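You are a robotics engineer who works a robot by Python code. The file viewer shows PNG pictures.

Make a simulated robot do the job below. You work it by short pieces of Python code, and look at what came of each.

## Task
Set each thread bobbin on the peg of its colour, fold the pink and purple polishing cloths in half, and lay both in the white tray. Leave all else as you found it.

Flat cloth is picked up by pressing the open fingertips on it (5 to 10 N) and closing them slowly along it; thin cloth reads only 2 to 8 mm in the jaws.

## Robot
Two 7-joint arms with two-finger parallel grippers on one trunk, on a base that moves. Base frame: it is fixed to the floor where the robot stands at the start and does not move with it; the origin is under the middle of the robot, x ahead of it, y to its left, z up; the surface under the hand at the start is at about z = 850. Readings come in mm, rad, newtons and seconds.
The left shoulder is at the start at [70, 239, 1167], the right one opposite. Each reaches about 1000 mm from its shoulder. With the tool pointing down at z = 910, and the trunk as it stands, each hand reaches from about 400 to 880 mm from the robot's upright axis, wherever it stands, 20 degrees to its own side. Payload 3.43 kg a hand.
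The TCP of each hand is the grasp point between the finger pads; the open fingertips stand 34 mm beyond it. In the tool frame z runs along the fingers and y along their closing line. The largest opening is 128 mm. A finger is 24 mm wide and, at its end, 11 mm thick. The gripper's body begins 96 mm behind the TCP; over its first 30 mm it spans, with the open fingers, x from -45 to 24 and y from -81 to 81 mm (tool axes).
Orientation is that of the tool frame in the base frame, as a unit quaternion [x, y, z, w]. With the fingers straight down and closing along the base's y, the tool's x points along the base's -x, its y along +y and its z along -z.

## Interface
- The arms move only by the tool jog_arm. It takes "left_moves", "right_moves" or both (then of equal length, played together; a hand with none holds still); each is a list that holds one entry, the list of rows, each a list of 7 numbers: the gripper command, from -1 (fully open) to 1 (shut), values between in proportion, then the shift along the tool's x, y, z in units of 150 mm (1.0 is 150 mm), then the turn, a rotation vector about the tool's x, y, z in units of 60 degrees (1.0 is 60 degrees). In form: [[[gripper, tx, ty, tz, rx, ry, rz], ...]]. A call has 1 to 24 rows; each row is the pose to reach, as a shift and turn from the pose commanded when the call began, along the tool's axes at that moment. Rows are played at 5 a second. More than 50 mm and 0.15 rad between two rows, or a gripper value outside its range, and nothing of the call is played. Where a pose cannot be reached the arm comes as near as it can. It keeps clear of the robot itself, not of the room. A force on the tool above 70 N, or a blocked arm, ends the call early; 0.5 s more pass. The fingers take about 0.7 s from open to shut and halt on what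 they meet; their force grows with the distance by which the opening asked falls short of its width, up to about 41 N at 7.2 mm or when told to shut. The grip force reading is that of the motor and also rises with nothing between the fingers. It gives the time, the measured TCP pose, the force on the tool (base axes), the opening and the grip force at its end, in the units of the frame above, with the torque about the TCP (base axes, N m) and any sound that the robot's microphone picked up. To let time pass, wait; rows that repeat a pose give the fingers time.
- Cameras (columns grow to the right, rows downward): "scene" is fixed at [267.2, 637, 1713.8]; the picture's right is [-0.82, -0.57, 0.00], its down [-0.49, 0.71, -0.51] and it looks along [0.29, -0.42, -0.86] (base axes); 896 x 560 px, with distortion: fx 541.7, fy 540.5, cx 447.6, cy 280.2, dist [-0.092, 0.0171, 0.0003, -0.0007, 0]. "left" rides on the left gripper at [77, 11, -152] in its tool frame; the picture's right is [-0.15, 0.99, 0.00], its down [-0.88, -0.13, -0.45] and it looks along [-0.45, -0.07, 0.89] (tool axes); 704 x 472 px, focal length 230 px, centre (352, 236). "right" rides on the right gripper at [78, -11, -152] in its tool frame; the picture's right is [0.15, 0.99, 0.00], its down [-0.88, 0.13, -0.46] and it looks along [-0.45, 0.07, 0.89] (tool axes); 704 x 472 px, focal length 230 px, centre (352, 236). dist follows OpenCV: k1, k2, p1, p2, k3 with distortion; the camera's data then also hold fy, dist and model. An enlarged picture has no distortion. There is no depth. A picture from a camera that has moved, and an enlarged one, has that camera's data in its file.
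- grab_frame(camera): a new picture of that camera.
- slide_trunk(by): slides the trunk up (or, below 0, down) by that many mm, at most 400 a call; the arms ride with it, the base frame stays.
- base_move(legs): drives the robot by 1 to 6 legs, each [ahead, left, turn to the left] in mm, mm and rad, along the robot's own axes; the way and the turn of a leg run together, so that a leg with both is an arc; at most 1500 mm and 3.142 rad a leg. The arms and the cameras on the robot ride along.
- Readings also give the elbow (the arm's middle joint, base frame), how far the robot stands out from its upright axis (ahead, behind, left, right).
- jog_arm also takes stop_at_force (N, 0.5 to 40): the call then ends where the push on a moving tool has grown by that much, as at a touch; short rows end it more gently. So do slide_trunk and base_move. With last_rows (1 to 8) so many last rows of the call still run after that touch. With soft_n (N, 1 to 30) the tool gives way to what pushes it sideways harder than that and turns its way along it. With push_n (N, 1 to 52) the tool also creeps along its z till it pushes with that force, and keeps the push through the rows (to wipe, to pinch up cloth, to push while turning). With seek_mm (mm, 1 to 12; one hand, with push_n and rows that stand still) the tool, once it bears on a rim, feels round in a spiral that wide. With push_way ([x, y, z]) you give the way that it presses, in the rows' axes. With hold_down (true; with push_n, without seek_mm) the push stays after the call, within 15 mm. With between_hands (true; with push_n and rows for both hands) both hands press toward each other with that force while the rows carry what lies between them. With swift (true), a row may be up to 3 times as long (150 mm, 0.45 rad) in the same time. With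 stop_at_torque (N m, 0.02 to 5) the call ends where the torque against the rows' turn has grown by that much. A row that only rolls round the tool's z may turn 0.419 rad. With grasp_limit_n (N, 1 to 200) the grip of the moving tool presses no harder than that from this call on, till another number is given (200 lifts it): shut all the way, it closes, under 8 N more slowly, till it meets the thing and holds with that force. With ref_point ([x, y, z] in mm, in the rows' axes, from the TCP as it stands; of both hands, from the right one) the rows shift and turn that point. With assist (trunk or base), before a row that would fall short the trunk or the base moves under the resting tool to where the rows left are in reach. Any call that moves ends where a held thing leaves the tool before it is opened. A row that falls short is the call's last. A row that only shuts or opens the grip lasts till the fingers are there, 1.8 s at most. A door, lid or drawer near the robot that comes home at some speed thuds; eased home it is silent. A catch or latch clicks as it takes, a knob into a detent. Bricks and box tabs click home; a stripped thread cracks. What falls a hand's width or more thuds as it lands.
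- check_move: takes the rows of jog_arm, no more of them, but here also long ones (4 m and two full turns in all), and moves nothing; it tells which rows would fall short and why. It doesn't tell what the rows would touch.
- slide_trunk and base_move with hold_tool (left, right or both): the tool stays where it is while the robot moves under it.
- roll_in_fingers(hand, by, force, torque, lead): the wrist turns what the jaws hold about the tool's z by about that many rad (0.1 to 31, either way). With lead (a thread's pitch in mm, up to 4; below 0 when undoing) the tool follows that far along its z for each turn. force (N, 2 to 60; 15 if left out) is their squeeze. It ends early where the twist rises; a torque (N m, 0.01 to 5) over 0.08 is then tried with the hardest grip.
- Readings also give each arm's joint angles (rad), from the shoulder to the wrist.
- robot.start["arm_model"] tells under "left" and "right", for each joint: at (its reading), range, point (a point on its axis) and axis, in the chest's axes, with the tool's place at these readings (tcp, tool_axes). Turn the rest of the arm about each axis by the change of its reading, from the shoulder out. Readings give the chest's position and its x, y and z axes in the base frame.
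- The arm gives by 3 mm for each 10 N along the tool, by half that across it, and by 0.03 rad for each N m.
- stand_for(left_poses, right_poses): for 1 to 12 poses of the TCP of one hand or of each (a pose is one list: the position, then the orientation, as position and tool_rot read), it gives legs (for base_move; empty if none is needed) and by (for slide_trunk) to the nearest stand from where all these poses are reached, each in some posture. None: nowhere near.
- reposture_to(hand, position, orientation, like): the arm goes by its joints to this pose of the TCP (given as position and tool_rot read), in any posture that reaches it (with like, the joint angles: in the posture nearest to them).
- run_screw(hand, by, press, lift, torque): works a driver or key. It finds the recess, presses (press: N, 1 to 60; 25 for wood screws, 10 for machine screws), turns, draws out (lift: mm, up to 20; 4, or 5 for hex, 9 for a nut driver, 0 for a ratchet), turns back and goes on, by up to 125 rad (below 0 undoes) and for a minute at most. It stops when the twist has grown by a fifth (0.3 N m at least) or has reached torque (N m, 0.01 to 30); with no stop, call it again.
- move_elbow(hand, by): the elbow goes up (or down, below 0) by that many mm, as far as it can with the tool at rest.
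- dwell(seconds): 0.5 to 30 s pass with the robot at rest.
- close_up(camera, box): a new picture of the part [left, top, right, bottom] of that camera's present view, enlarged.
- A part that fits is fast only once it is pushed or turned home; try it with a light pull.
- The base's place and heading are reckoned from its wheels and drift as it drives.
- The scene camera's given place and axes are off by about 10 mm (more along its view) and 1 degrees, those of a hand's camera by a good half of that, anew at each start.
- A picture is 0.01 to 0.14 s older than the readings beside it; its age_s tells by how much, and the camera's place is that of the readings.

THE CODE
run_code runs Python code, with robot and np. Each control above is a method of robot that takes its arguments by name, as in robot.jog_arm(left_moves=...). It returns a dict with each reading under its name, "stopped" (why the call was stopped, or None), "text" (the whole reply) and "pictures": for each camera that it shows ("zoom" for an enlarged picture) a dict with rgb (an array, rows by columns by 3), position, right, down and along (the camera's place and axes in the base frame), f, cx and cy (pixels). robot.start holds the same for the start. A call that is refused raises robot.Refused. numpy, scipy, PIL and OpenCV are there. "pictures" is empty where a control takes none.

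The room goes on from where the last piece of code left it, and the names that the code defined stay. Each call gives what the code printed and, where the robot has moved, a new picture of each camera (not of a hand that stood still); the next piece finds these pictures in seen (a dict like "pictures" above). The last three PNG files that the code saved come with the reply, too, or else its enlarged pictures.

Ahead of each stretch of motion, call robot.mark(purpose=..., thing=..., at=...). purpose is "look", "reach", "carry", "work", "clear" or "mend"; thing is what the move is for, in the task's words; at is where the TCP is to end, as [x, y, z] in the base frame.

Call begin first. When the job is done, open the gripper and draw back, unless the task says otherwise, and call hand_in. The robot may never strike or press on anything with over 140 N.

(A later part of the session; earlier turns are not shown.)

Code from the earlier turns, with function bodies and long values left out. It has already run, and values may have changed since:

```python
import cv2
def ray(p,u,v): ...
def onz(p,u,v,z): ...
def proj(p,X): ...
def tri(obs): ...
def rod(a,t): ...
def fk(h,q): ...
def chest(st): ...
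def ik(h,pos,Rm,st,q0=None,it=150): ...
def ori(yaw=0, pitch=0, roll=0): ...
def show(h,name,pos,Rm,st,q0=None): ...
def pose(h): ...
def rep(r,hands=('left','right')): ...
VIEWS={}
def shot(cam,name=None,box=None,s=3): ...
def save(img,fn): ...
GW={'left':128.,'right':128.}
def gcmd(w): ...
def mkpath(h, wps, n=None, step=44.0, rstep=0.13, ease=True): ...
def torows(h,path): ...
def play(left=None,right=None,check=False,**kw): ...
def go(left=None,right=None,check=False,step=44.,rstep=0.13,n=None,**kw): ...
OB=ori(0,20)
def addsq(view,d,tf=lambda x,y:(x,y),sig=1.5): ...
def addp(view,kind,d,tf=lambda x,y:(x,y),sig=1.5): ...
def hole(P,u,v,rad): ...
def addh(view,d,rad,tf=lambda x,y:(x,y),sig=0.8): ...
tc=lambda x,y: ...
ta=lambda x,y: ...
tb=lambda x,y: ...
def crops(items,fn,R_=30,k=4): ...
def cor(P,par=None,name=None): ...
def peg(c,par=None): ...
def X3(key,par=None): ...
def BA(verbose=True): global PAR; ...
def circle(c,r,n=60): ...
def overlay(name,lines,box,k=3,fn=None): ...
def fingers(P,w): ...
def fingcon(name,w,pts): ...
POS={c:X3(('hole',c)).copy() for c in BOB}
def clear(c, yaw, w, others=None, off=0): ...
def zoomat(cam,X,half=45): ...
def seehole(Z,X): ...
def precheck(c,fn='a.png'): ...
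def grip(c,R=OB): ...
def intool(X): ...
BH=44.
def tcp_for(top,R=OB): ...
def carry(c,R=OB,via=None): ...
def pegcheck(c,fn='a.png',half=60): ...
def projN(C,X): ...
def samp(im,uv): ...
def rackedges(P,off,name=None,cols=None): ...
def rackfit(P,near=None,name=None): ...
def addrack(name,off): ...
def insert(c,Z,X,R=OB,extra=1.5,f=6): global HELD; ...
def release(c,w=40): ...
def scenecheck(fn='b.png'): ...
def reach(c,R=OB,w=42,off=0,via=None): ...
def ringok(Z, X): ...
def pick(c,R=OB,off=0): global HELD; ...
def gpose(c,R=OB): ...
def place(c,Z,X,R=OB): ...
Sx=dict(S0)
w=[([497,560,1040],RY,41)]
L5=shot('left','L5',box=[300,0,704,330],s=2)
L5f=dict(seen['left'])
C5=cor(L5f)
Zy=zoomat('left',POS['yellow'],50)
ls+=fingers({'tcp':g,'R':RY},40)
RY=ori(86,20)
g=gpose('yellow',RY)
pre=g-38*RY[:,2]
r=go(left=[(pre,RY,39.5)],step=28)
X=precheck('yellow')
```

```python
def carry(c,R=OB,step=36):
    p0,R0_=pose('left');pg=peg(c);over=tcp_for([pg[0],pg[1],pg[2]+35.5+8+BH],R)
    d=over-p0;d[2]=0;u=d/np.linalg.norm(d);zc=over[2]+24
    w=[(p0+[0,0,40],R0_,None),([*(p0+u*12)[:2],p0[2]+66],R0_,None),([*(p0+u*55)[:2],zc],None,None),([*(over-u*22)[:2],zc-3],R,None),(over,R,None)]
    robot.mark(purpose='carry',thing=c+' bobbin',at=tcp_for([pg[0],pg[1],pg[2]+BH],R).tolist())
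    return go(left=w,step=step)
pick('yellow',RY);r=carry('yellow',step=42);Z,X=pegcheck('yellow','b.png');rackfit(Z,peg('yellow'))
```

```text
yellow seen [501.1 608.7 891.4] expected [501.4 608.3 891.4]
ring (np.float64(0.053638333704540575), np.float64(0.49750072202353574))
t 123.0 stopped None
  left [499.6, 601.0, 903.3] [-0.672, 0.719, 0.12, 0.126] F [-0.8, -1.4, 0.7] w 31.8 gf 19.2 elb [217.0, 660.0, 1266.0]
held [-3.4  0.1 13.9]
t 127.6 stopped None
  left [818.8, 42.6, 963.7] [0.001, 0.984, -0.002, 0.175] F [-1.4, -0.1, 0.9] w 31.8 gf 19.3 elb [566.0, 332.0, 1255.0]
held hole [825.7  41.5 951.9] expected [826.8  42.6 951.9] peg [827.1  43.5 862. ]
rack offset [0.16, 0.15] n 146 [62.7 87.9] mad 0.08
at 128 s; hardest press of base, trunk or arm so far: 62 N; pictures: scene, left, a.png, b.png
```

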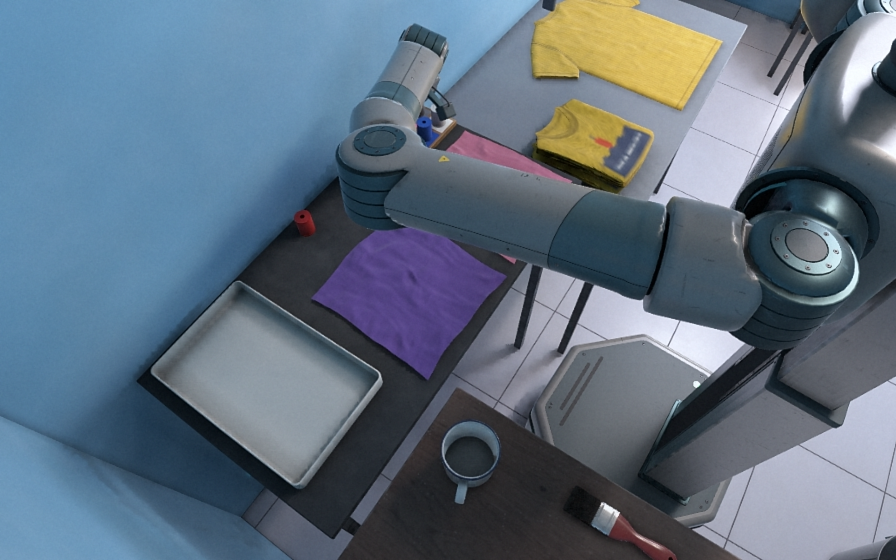

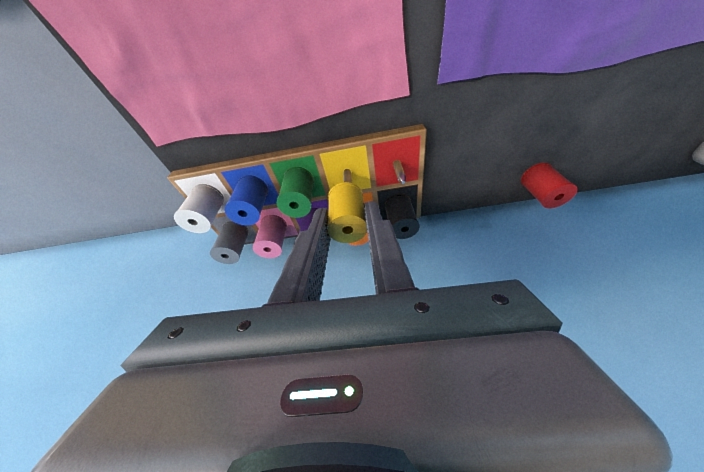

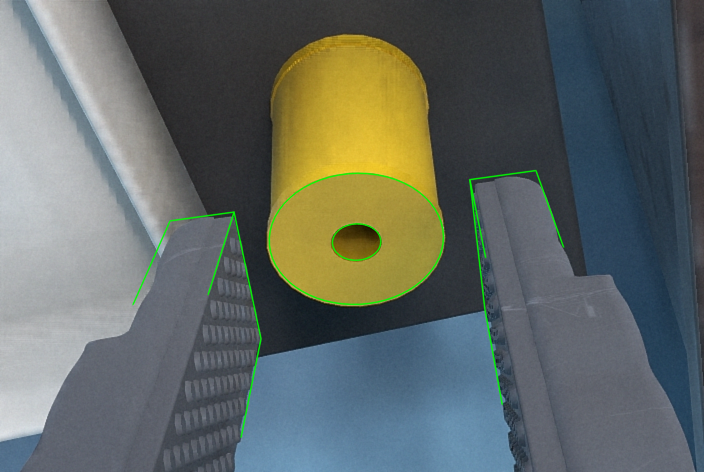

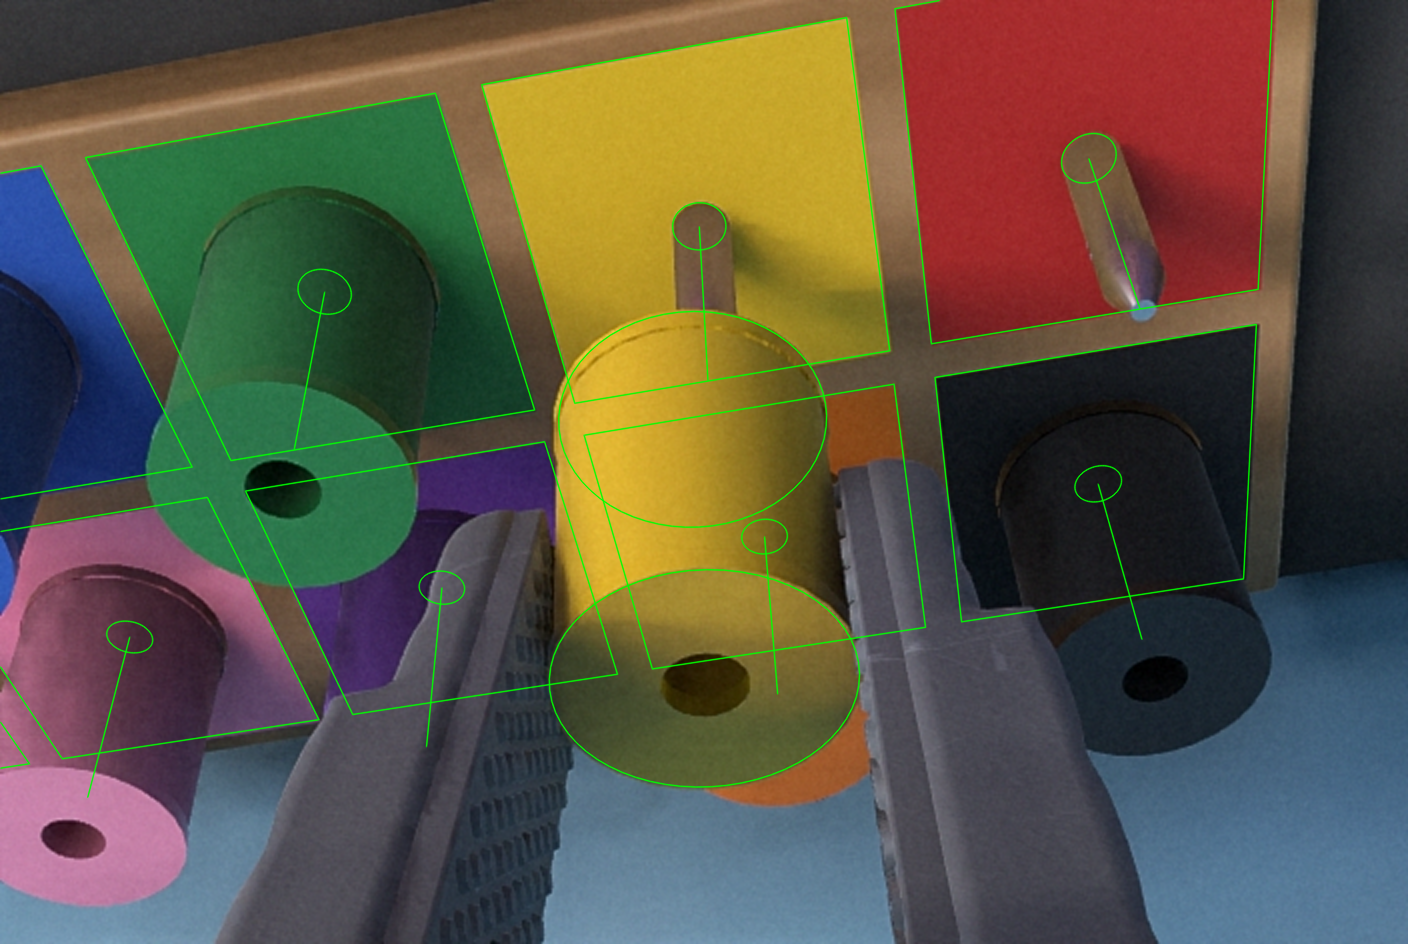

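```python
HELD=intool(X)
r=place('yellow',Z,X)
r=reach('red',w=46);pick('red');r=carry('red');Z,X=pegcheck('red','b.png')
```

```text
rack offset [0.16, 0.15] n 146 [62.7 87.9] mad 0.08
shift [  1.5   2.1 -47.3]
t 130.1 stopped None
  left [820.9, 44.3, 917.3] [-0.002, 0.985, 0.0, 0.175] F [-0.4, -0.5, 3.2] w 31.8 gf 19.5 elb [565.0, 325.0, 1230.0]
bottom above rack -0.5
t 132.4 stopped None
  left [815.5, 45.7, 958.2] [-0.002, 0.985, 0.0, 0.174] F [-1.1, -0.5, 1.3] w 39.9 gf 0.0 elb [565.0, 335.0, 1252.0]
t 135.0 stopped None
  left [857.1, 272.3, 939.1] [0.002, 0.985, 0.0, 0.174] F [-0.6, -0.6, 0.8] w 45.9 gf 0.1 elb [508.0, 468.0, 1247.0]
red seen [878.1 271.1 891.4] expected [877.7 270.8 891.4]
ring (np.float64(0.3479536172994657), np.float64(0.7513667004134671))
t 137.0 stopped None
  left [870.5, 272.1, 903.2] [-0.002, 0.985, 0.001, 0.172] F [-0.3, -0.2, 1.6] w 32.1 gf 18.6 elb [515.0, 451.0, 1224.0]
held [-3.4 -0.9 13.7]
t 139.4 stopped None
  left [817.7, 97.8, 961.5] [0.001, 0.985, -0.002, 0.174] F [-0.6, -0.2, 0.8] w 32.1 gf 19.6 elb [553.0, 378.0, 1258.0]
held hole [825.5  96.7 949.8] expected [825.6  96.8 949.8] peg [825.3  97.3 862. ]
at 139 s; hardest press of base, trunk or arm so far: 62 N; pictures: scene, left, a.png, b.png
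```

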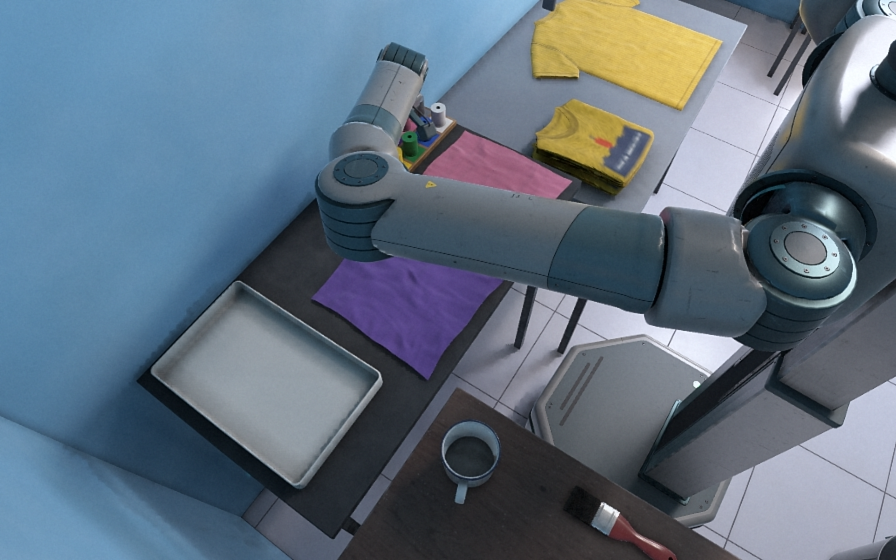

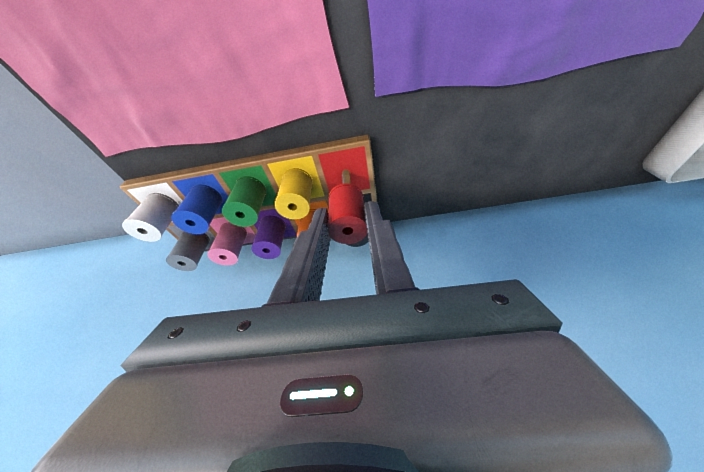

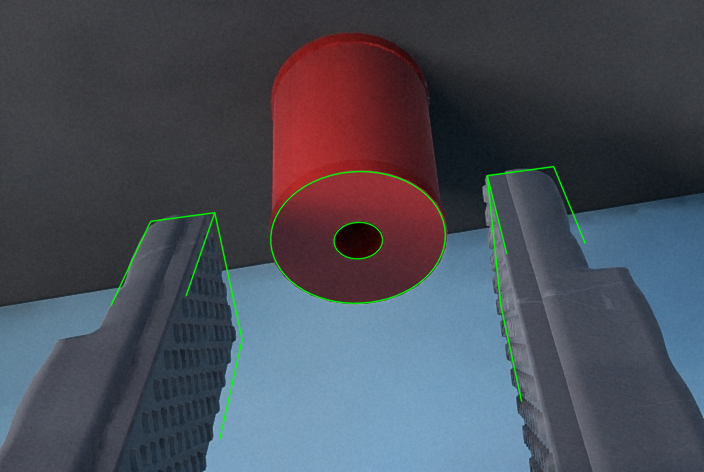

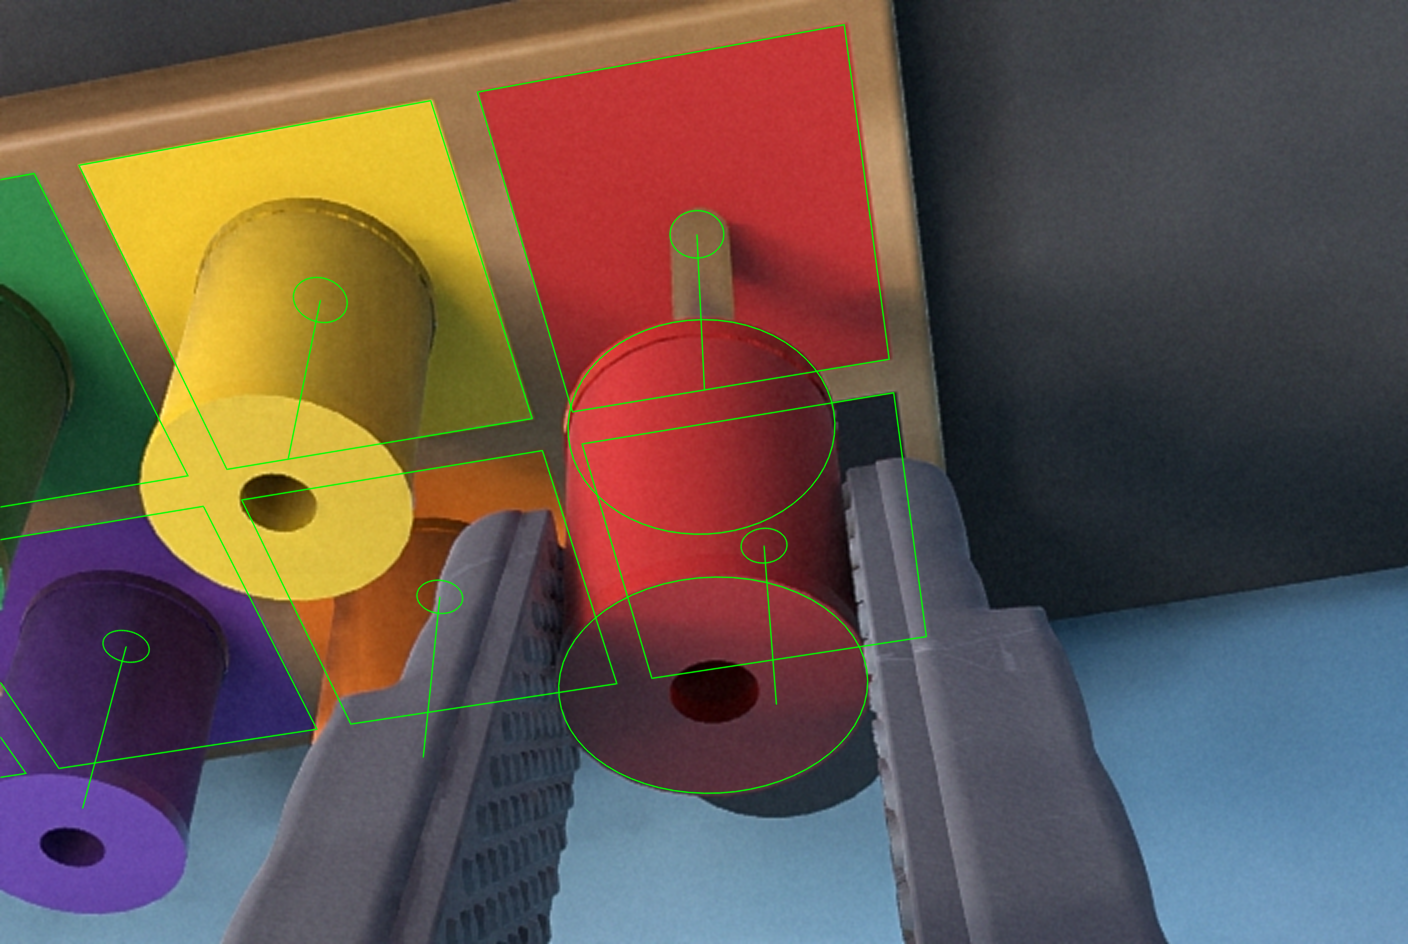

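```python
r=place('red',Z,X)
def topview(P,z=852,x=(440,930),y=(-200,700),k=1.5,name=None,grid=50,marks=()):
    C=cor(P,None,name);xs=np.arange(x[1],x[0],-1/k);ys=np.arange(y[1],y[0],-1/k);XX,YY=np.meshgrid(xs,ys,indexing='ij')
    W=np.stack([XX,YY,np.full_like(XX,z)],-1);uv=projN(C,W).astype(np.float32);uv[((W-C['position'])@C['along'])<10]=-1
    im=cv2.remap(np.ascontiguousarray(P['rgb']),uv[...,0],uv[...,1],cv2.INTER_LINEAR)
    if grid:
        for gx in range(int(np.ceil(x[0]/grid))*grid,x[1],grid):
            v=int((x[1]-gx)*k);cv2.putText(im,str(gx),(2,v+4),0,.4,(0,255,0),1)
            for gy in range(int(np.ceil(y[0]/grid))*grid,y[1],grid):cv2.drawMarker(im,(int((y[1]-gy)*k),v),(0,255,0),cv2.MARKER_CROSS,7,1)
        for gy in range(int(np.ceil(y[0]/grid))*grid,y[1],grid):cv2.putText(im,str(gy),(int((y[1]-gy)*k)-14,12),0,.4,(0,255,0),1)
    for m in marks:cv2.circle(im,(int((y[1]-m[1])*k),int((x[1]-m[0])*k)),4,(255,255,0),1)
    return im
R3=shot('right','R3',box=[400,30,704,300],s=3)
save(topview(R3,y=(-200,450),k=2),'a.png');save(topview(VIEWS['R1'],y=(-200,450),k=2,name='R1'),'b.png')
```

```text
rack offset [-0.1, 0.2] n 91 [37.8 56.1] mad 0.08
shift [ -0.3   0.7 -45.3]
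t 141.9 stopped None
  left [817.2, 98.4, 917.2] [0.001, 0.985, 0.001, 0.173] F [0.3, -0.7, 3.6] w 32.1 gf 19.2 elb [553.0, 371.0, 1234.0]
bottom above rack -0.5
t 143.5 stopped None
  left [811.1, 98.7, 957.9] [0.002, 0.985, 0.002, 0.172] F [-0.6, -0.6, 0.7] w 39.9 gf 0.1 elb [552.0, 380.0, 1256.0]
at 143 s; hardest press of base, trunk or arm so far: 62 N; pictures: scene, left, a.png, b.png
```

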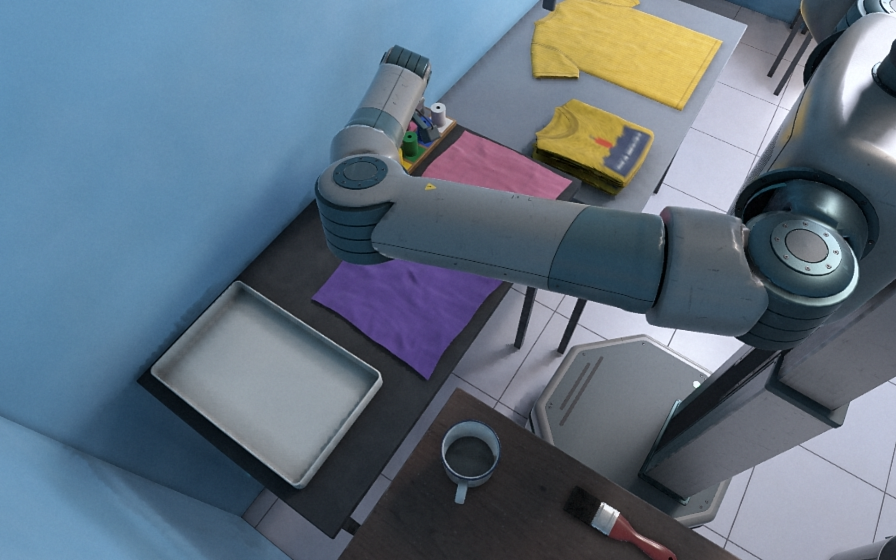

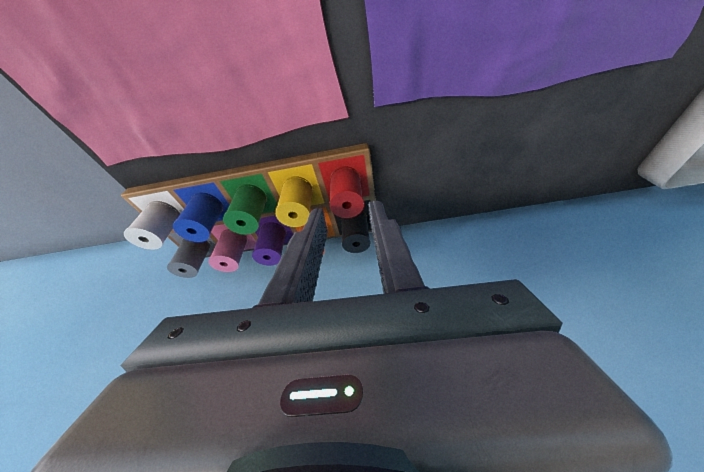

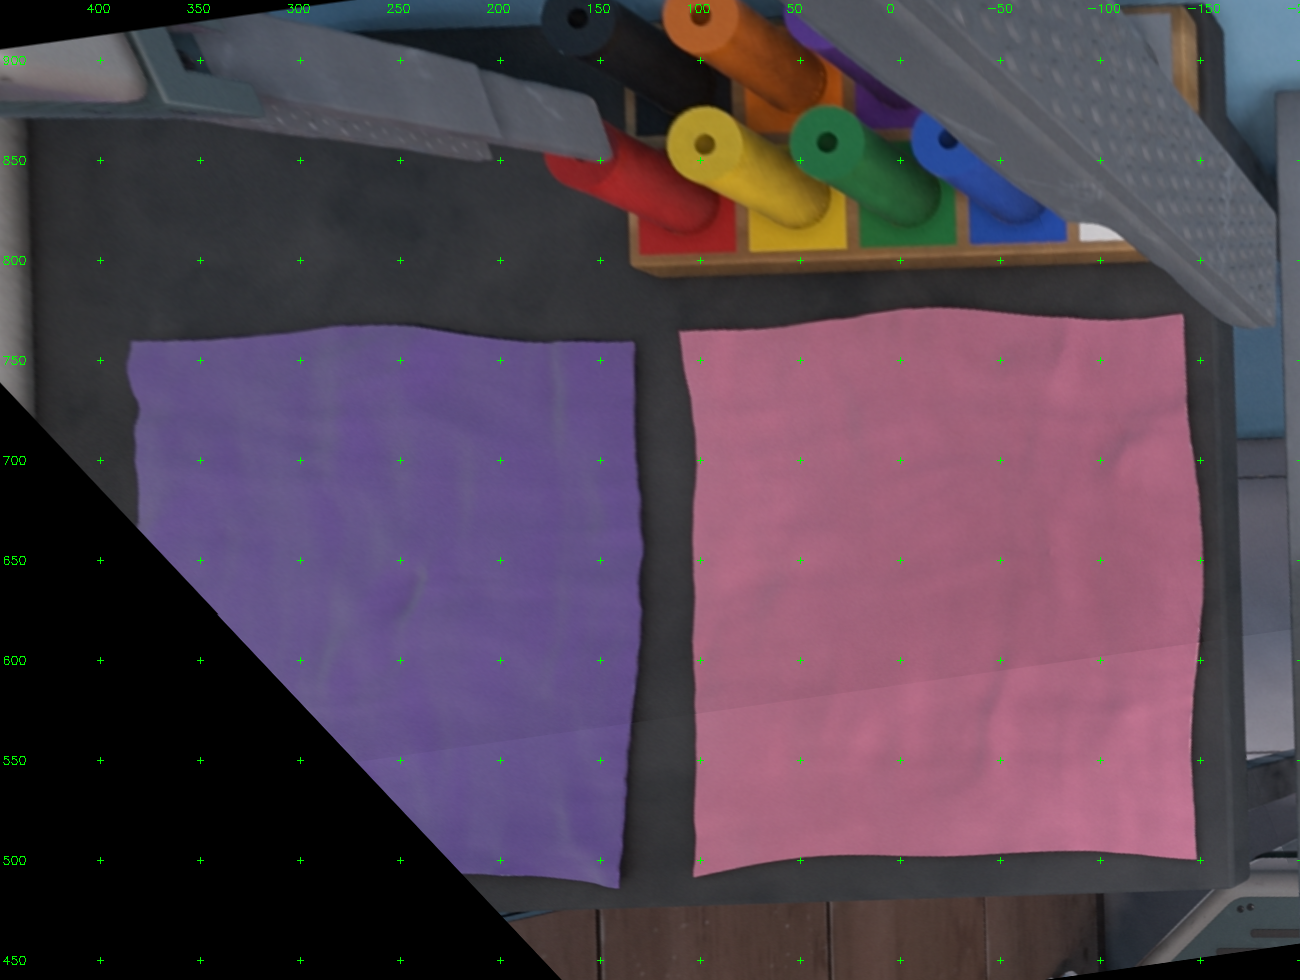

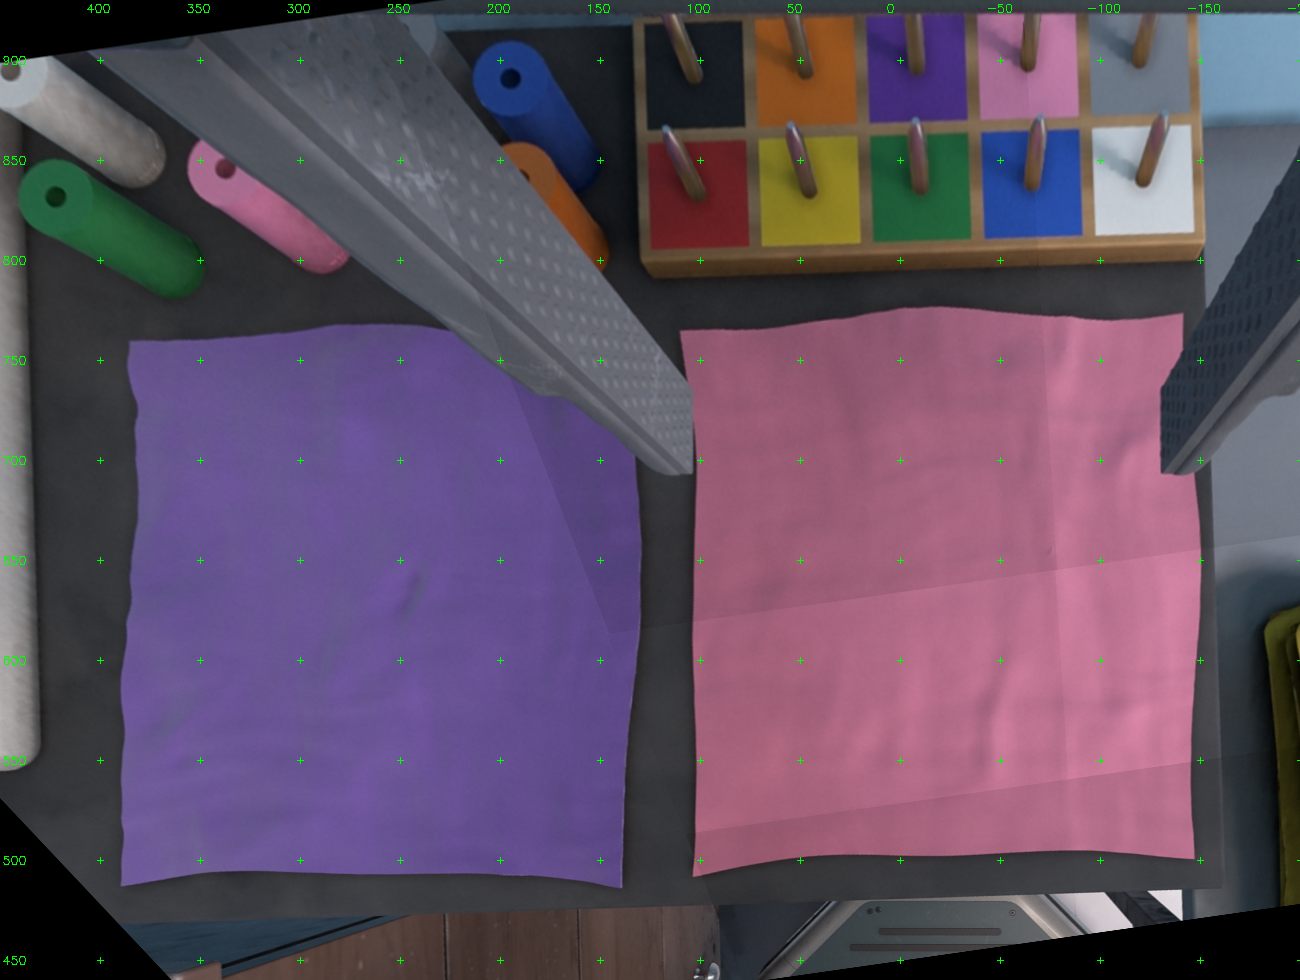

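```python
print('shirt stack top',tri([(cor(VIEWS['S1']),1365,108),(cor(VIEWS['R1'],None,'R1'),80*3,146*3)]),tri([(cor(Sx),603,143),(cor(VIEWS['R2'],None,'R2'),407*3,33*3)]))
def tipTCP(tip,R): return np.array(tip,float)-34*R[:,2]
def reachm(h,tip,R,st):
    # margins: spare reach of the wrist, and spare room across the chest
    c,Rz=chest(st);w=Rz.T@(np.array(tip,float)-270*R[:,2]-c);s=np.array([65.4,237.9 if h=='left' else -241,0])
    return round(765-np.linalg.norm(w-s)),round(w[1]*(1 if h=='left' else -1))
for y in(-30,-50,-70,-90):show('left',str(y),(525,y,884),ori(),(120,30,30,1230))
for st in[(120,30,30,1230),(125,25,32,1230),(130,30,28,1230),(135,35,25,1230),(120,30,35,1230),(120,30,45,1230)]:
    print(st,'leg',round(np.hypot(381-st[0],179+st[1])-300),'pink',reachm('left',(525,-25,850),ori(),st),'purple',reachm('right',(735,360,850),ori(),st),
      'tray',[reachm('right',(800,590,865),ori(0,p,ro),st)[0] for p,ro in((0,40),(10,40),(20,40),(20,45))])
```

```text
shirt stack top (array([ 709.7, -619.6,  643.8]), [0.4, 0.4]) (array([ 503.4, -309.4,  830.3]), [0.2, 0.2])
  left  -30            err   0.2 q [ 0.97 -0.36 -1.44  1.68  1.02 -1.94  1.37] elbow [ 434.  279. 1015.] wrist [ 525.  -30. 1120.]
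  left  -50            err   4.1 q [ 1.14 -0.38 -1.57  1.65  1.18 -1.75  1.47] elbow [ 461.  284. 1070.] wrist [ 525.  -45. 1119.]
  left  -70            err  47.7 q [ 0.94 -0.38 -1.42  1.62  1.01 -1.96  1.45] elbow [ 431.  267. 1009.] wrist [ 537.  -37. 1112.]
  left  -90            err  43.4 q [ 0.84 -0.38 -1.4   1.68  0.87 -1.97  1.32] elbow [409. 255. 977.] wrist [ 514.  -40. 1107.]
(120, 30, 30, 1230) leg 34 pink (204, -251) purple (93, 23) tray [0, 27, 46, 55]
(125, 25, 32, 1230) leg 27 pink (205, -255) purple (101, 40) tray [9, 35, 53, 62]
(130, 30, 28, 1230) leg 27 pink (218, -235) purple (91, -6) tray [-2, 25, 43, 52]
(135, 35, 25, 1230) leg 26 pink (229, -220) purple (85, -40) tray [-8, 19, 37, 47]
(120, 30, 35, 1230) leg 34 pink (190, -278) purple (115, 83) tray [22, 49, 67, 76]
(120, 30, 45, 1230) leg 34 pink (164, -326) purple (157, 203) tray [64, 91, 109, 118]
at 143 s; hardest press of base, trunk or arm so far: 62 N; pictures: none, as the robot has not moved
```

```python
def pad(p,n,front=0,h=None):
    if front:p=[(pose(h)[0],pose(h)[1],GW[h])]*front+p
    return p+[p[-1]]*(n-len(p))
ZC=852.
RV=ori(1.5,0,0)
pl=np.array([521,102.3-26,ZC+34+7]);pr=np.array([739,106.5-26,ZC+34+7])
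PL=mkpath('left',[([760,95,962],None,None),([570,79,945],RV,36),([524,76.5,915],RV,36),(pl,RV,36)],step=42)
PR=mkpath('right',[([725,-170,1050],None,80),([739,40,950],RV,36),([739,79,912],RV,36),(pr,RV,36)],step=42)
n=max(len(PL),len(PR));print(len(PL),len(PR));PL=pad(PL,n);PR=pad(PR,n)
for a,b in zip(PL,PR):print(a[0].round(),b[0].round())
play(left=PL,right=PR,check=True);
```

```text
9 14
[788.  97. 960.] [ 686. -337. 1138.]
[751.  94. 962.] [ 696. -306. 1121.]
[709.  91. 961.] [ 706. -270. 1102.]
[667.  87. 958.] [ 714. -235. 1083.]
[626.  83. 954.] [ 721. -199. 1064.]
[585.  80. 948.] [ 726. -162. 1046.]
[545.  78. 935.] [ 730. -124. 1029.]
[523.  76. 912.] [ 733.  -86. 1013.]
[521.  76. 893.] [736. -48. 998.]
[521.  76. 893.] [738. -11. 980.]
[521.  76. 893.] [739.  25. 960.]
[521.  76. 893.] [739.  59. 937.]
[521.  76. 893.] [739.  79. 912.]
[521.  76. 893.] [739.  80. 893.]
every row is in reach
at 143 s; hardest press of base, trunk or arm so far: 62 N; pictures: scene
```

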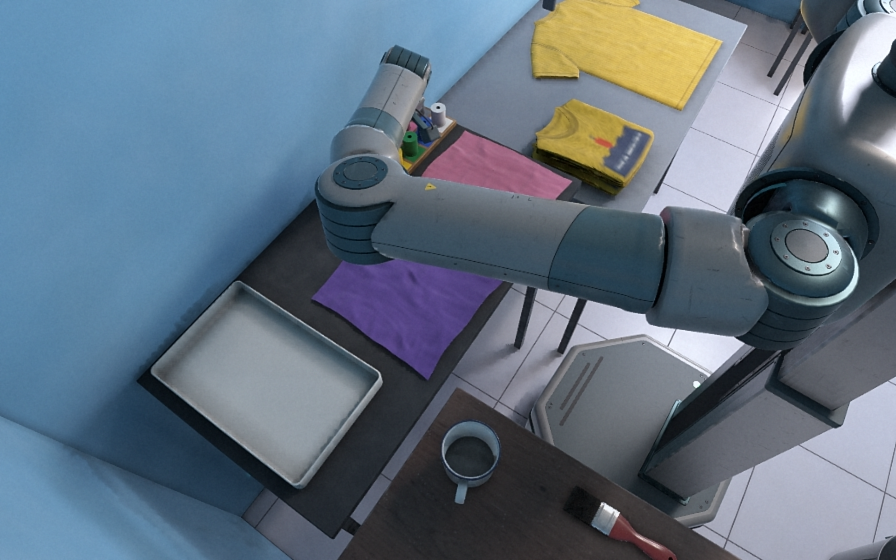

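```python
robot.mark(purpose='reach',thing='pink cloth',at=pl.tolist())
r=play(left=PL,right=PR);print(r['chest position'])
def tips(h,half=55):
    p,R=pose(h);return zoomat(h,p+34*R[:,2],half)
def both(fn='a.png',half=55):
    a,b=tips('left',half),tips('right',half);save(np.hstack([a['rgb'][::-1,::-1],b['rgb'][::-1,::-1]]),fn);return a,b
a,b=both()
save(np.hstack([topview(a,x=(470,570),y=(20,140),k=5,grid=20,marks=[pose('left')[0]]),topview(b,x=(690,790),y=(20,140),k=5,grid=20,marks=[pose('right')[0]])]),'b.png')
```

```text
t 147.4 stopped None
  left [521.3, 75.6, 892.5] [-0.016, 1.0, -0.001, 0.001] F [-0.3, -0.5, 0.7] w 36.9 gf 0.1 elb [535.0, 405.0, 1204.0]
  right [739.3, 81.5, 892.9] [-0.01, 1.0, 0.001, 0.0] F [0.5, -1.0, 0.3] w 36.0 gf 0.0 elb [566.0, -207.0, 1189.0]
[84.9, -2.5, 1287.6]
at 147 s; hardest press of base, trunk or arm so far: 62 N; pictures: scene, right, left, a.png, b.png
```

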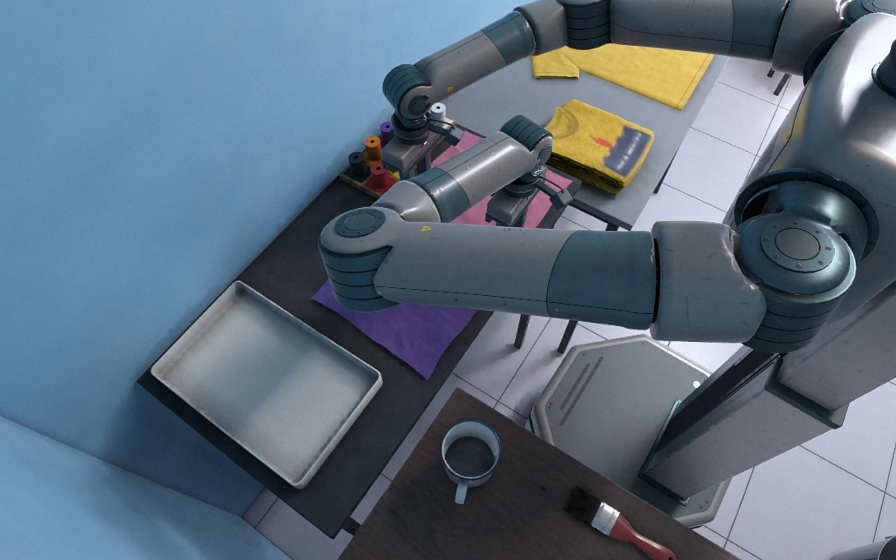

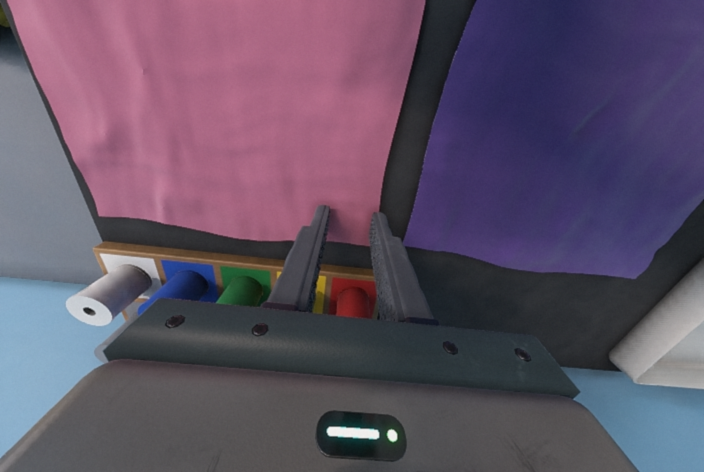

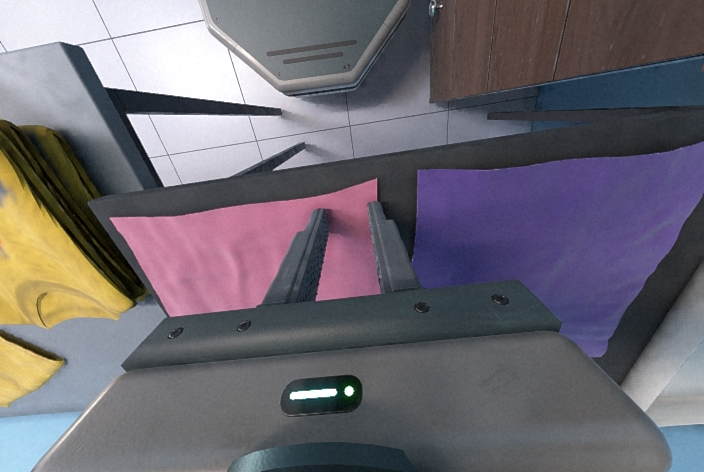

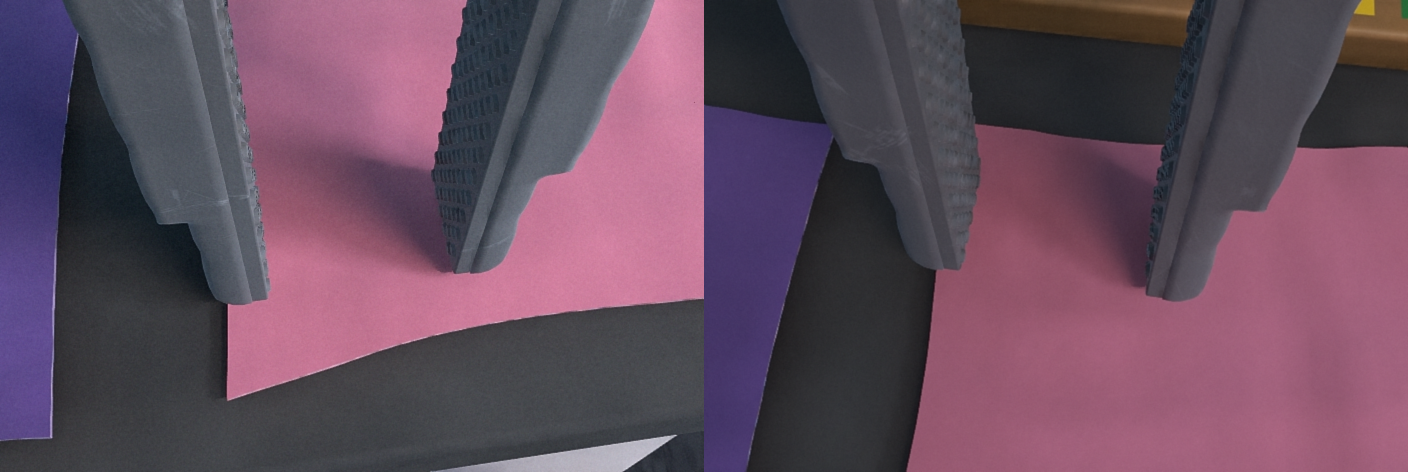

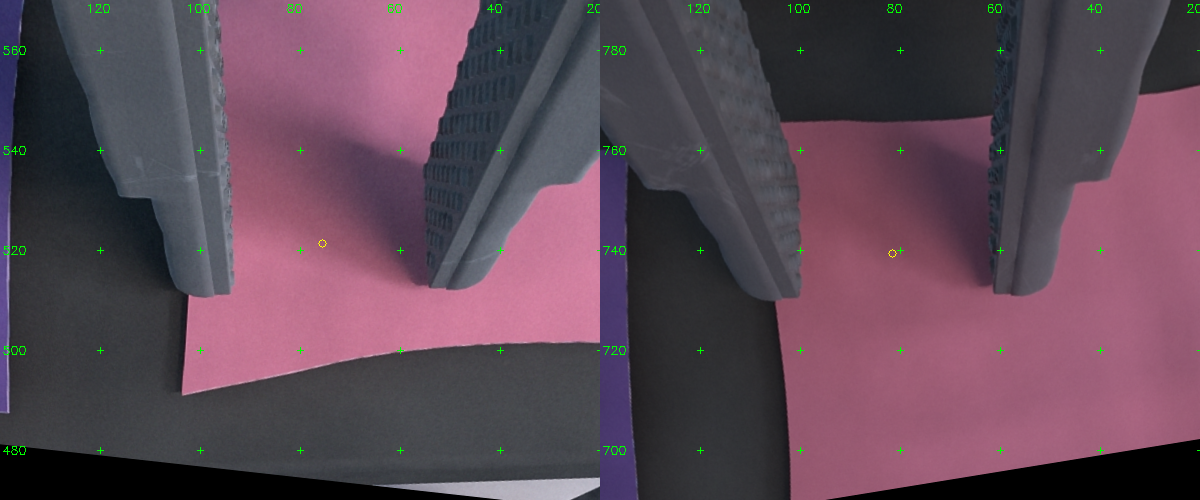

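```python
def pinch(tl,tr,thing,w=36,shift=0.,n=7,R=None):
    robot.mark(purpose='reach',thing=thing,at=list(map(float,tl)))
    ws=[w]*4+list(np.linspace(w,0,9)[1:])+[0]
    mk=lambda t,h:[(np.array(t)+[0,shift*(w-x)/w,0],pose(h)[1] if R is None else R,x) for x in ws]
    return play(left=mk(tl,'left'),right=mk(tr,'right'),push_n=n,grasp_limit_n=200)
r=pinch([521,75.5,888],[739,79,888],'pink cloth');print(r['text'])
a,b=both()
```

```text
t 149.4 stopped stopped in row 6 (right hand): the held thing left the tool; the commanded pose is now the measured one
  left [520.6, 74.9, 886.1] [-0.015, 1.0, -0.001, 0.0] F [-0.8, 0.5, 1.8] w 25.5 gf 0.3 elb [534.0, 404.0, 1199.0]
  right [739.0, 79.3, 885.8] [-0.013, 1.0, 0.002, 0.001] F [-0.1, 0.1, 1.4] w 25.8 gf 0.3 elb [565.0, -209.0, 1185.0]
clock: 149.4
left_position: [520.6, 74.9, 886.1]
left_tool_rot: [-0.015, 1.0, -0.001, 0.0]
left_contact_force: [-0.8, 0.5, 1.8]
left_mean force: [-0.29, 0.85, 7.05]
left_torque: [-0.11, -0.12, 0.01]
left_gripper_width: 25.5
left_gripper_force: 0.3
left_joint angles: [1.367, 0.475, -1.829, 2.138, 1.218, -1.379, 1.751]
left_elbow: [534.0, 404.0, 1199.0]
right_position: [739.0, 79.3, 885.8]
right_tool_rot: [-0.013, 1.0, 0.002, 0.001]
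right_contact_force: [-0.1, 0.1, 1.4]
right_mean force: [0.89, -0.38, 6.49]
right_torque: [0.05, 0.16, 0.01]
right_gripper_width: 25.8
right_gripper_force: 0.3
right_joint angles: [1.333, -0.003, -1.637, 1.108, -1.759, 1.403, -2.032]
right_elbow: [565.0, -209.0, 1185.0]
left joints allow a turn about the tool's z of: [4.887, -1.571]
right joints allow a turn about the tool's z of: [5.411, -0.873]
trunk travel left (down, up): [-768.0, 172.0]
robot x, y, heading: [76.8, -3.9, -0.001]
stands out: [710.0, 300.0, 480.0, 300.0]
chest position: [84.5, -2.6, 1287.4]
chest axes: [[1.0, 0.0001, -0.0043], [-0.0001, 1.0, -0.0008], [0.0043, 0.0008, 1.0]]
hardest press of base, trunk or arm so far: 62 N
stops so far: 2
stopped in row 6 (right hand): the held thing left the tool; the commanded pose is now the measured one
at 149 s; hardest press of base, trunk or arm so far: 62 N; pictures: scene, right, left, a.png
```

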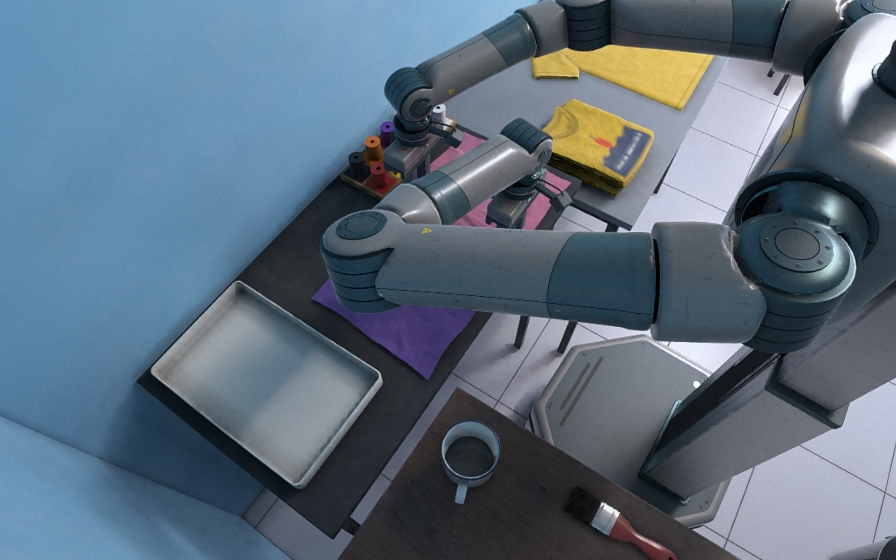

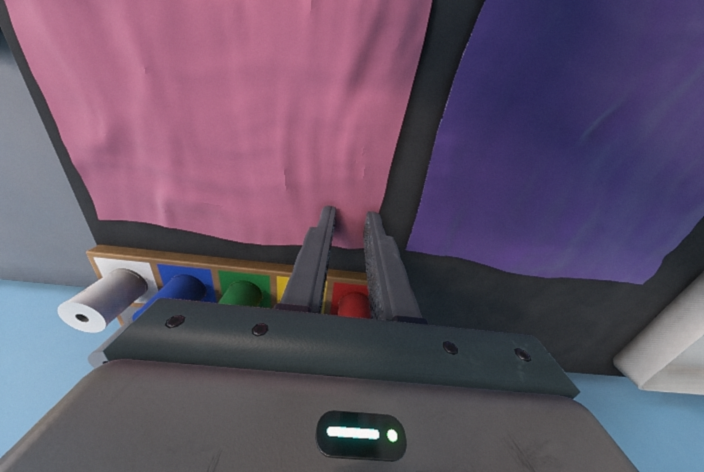

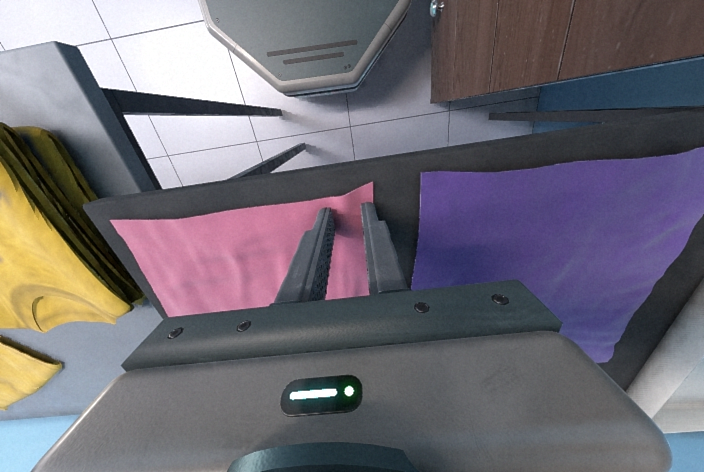

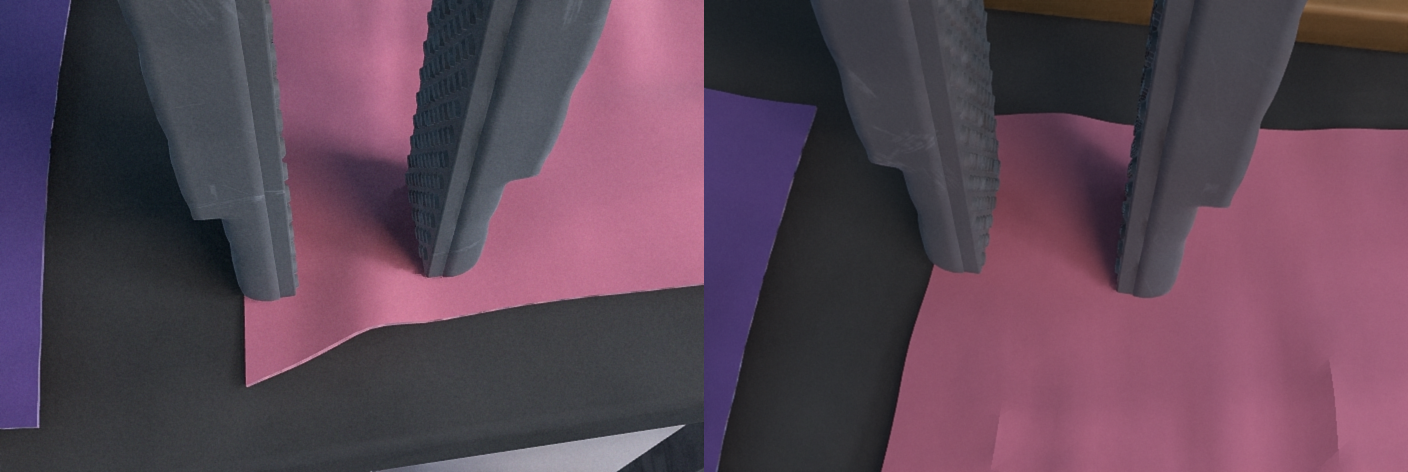

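```python
def pinch2(thing,w,n=7,k=2,stepw=4.3):
    robot.mark(purpose='reach',thing=thing,at=pose('left')[0].tolist())
    m=int(np.ceil(w/stepw));ws=[w]*k+list(np.linspace(w,0,m+1)[1:])+[0]
    mk=lambda h:[(*pose(h),x) for x in ws]
    return play(left=mk('left'),right=mk('right'),push_n=n)
r=pinch2('pink cloth',25.6,k=3)
a,b=both()
```

```text
t 161.3 stopped None
  left [521.3, 75.6, 885.7] [-0.016, 1.0, 0.0, 0.001] F [0.5, 1.6, 7.5] w 3.9 gf 5.3 elb [534.0, 404.0, 1198.0]
  right [738.7, 80.0, 885.6] [-0.012, 1.0, 0.004, 0.001] F [0.2, 0.6, 6.0] w 2.7 gf 6.8 elb [565.0, -209.0, 1185.0]
at 161 s; hardest press of base, trunk or arm so far: 62 N; pictures: scene, right, left, a.png
```

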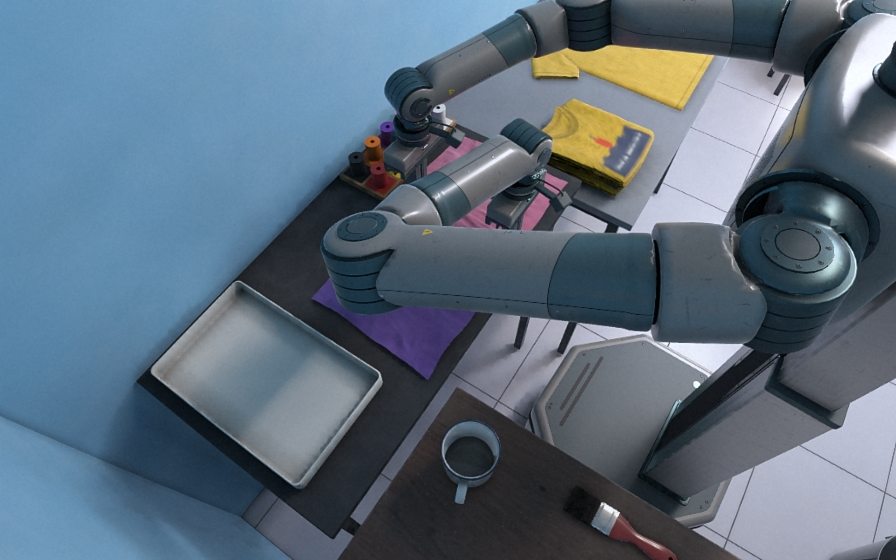

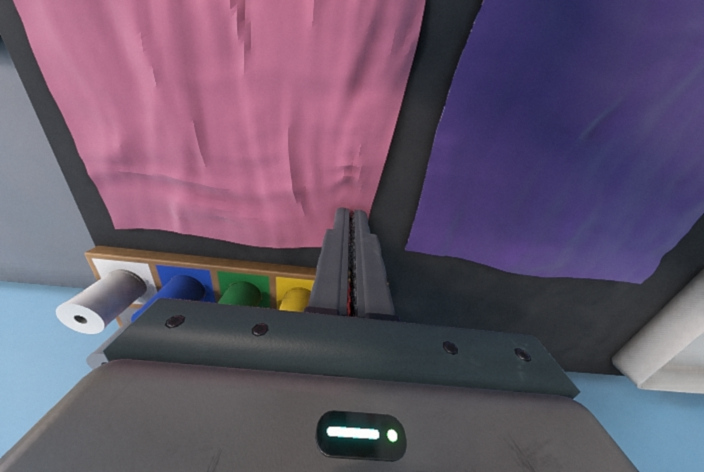

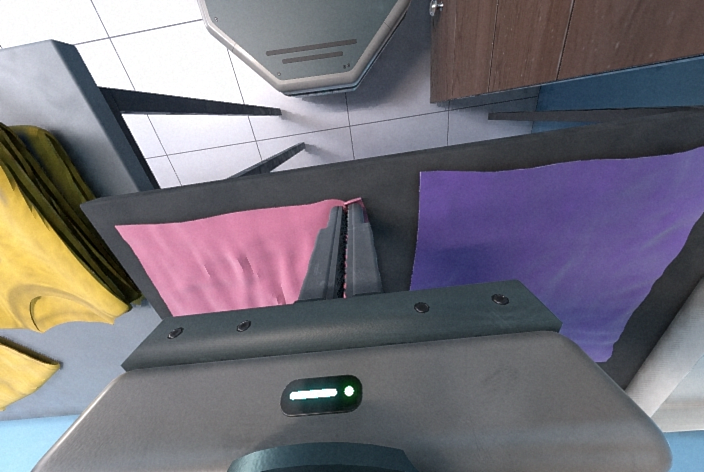

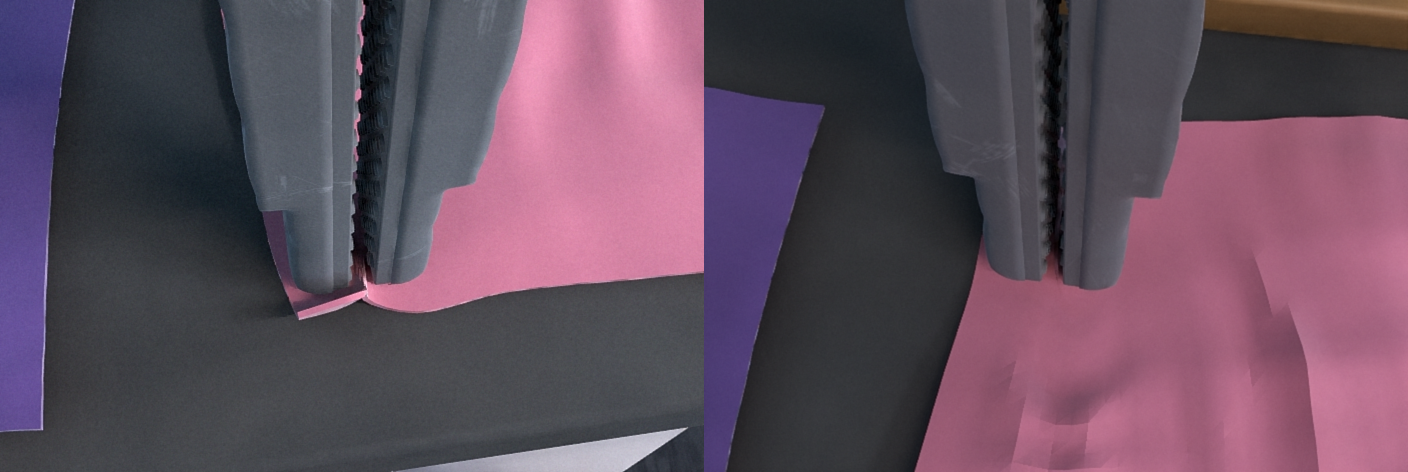

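```python
def handtop(x,y,fn='a.png',k=2,z=852,s=2,box=None):
    out=[]
    for h in('left','right'):
        P=shot(h,box=box or [0,0,704,330],s=s);out.append(topview(P,z=z,x=x,y=y,k=k,marks=[pose(g)[0]+34*pose(g)[1][:,2] for g in('left','right')]))
    save(np.hstack(out),fn);return out
handtop((460,810),(-180,150));
```

```text
at 161 s; hardest press of base, trunk or arm so far: 62 N; pictures: a.png
```

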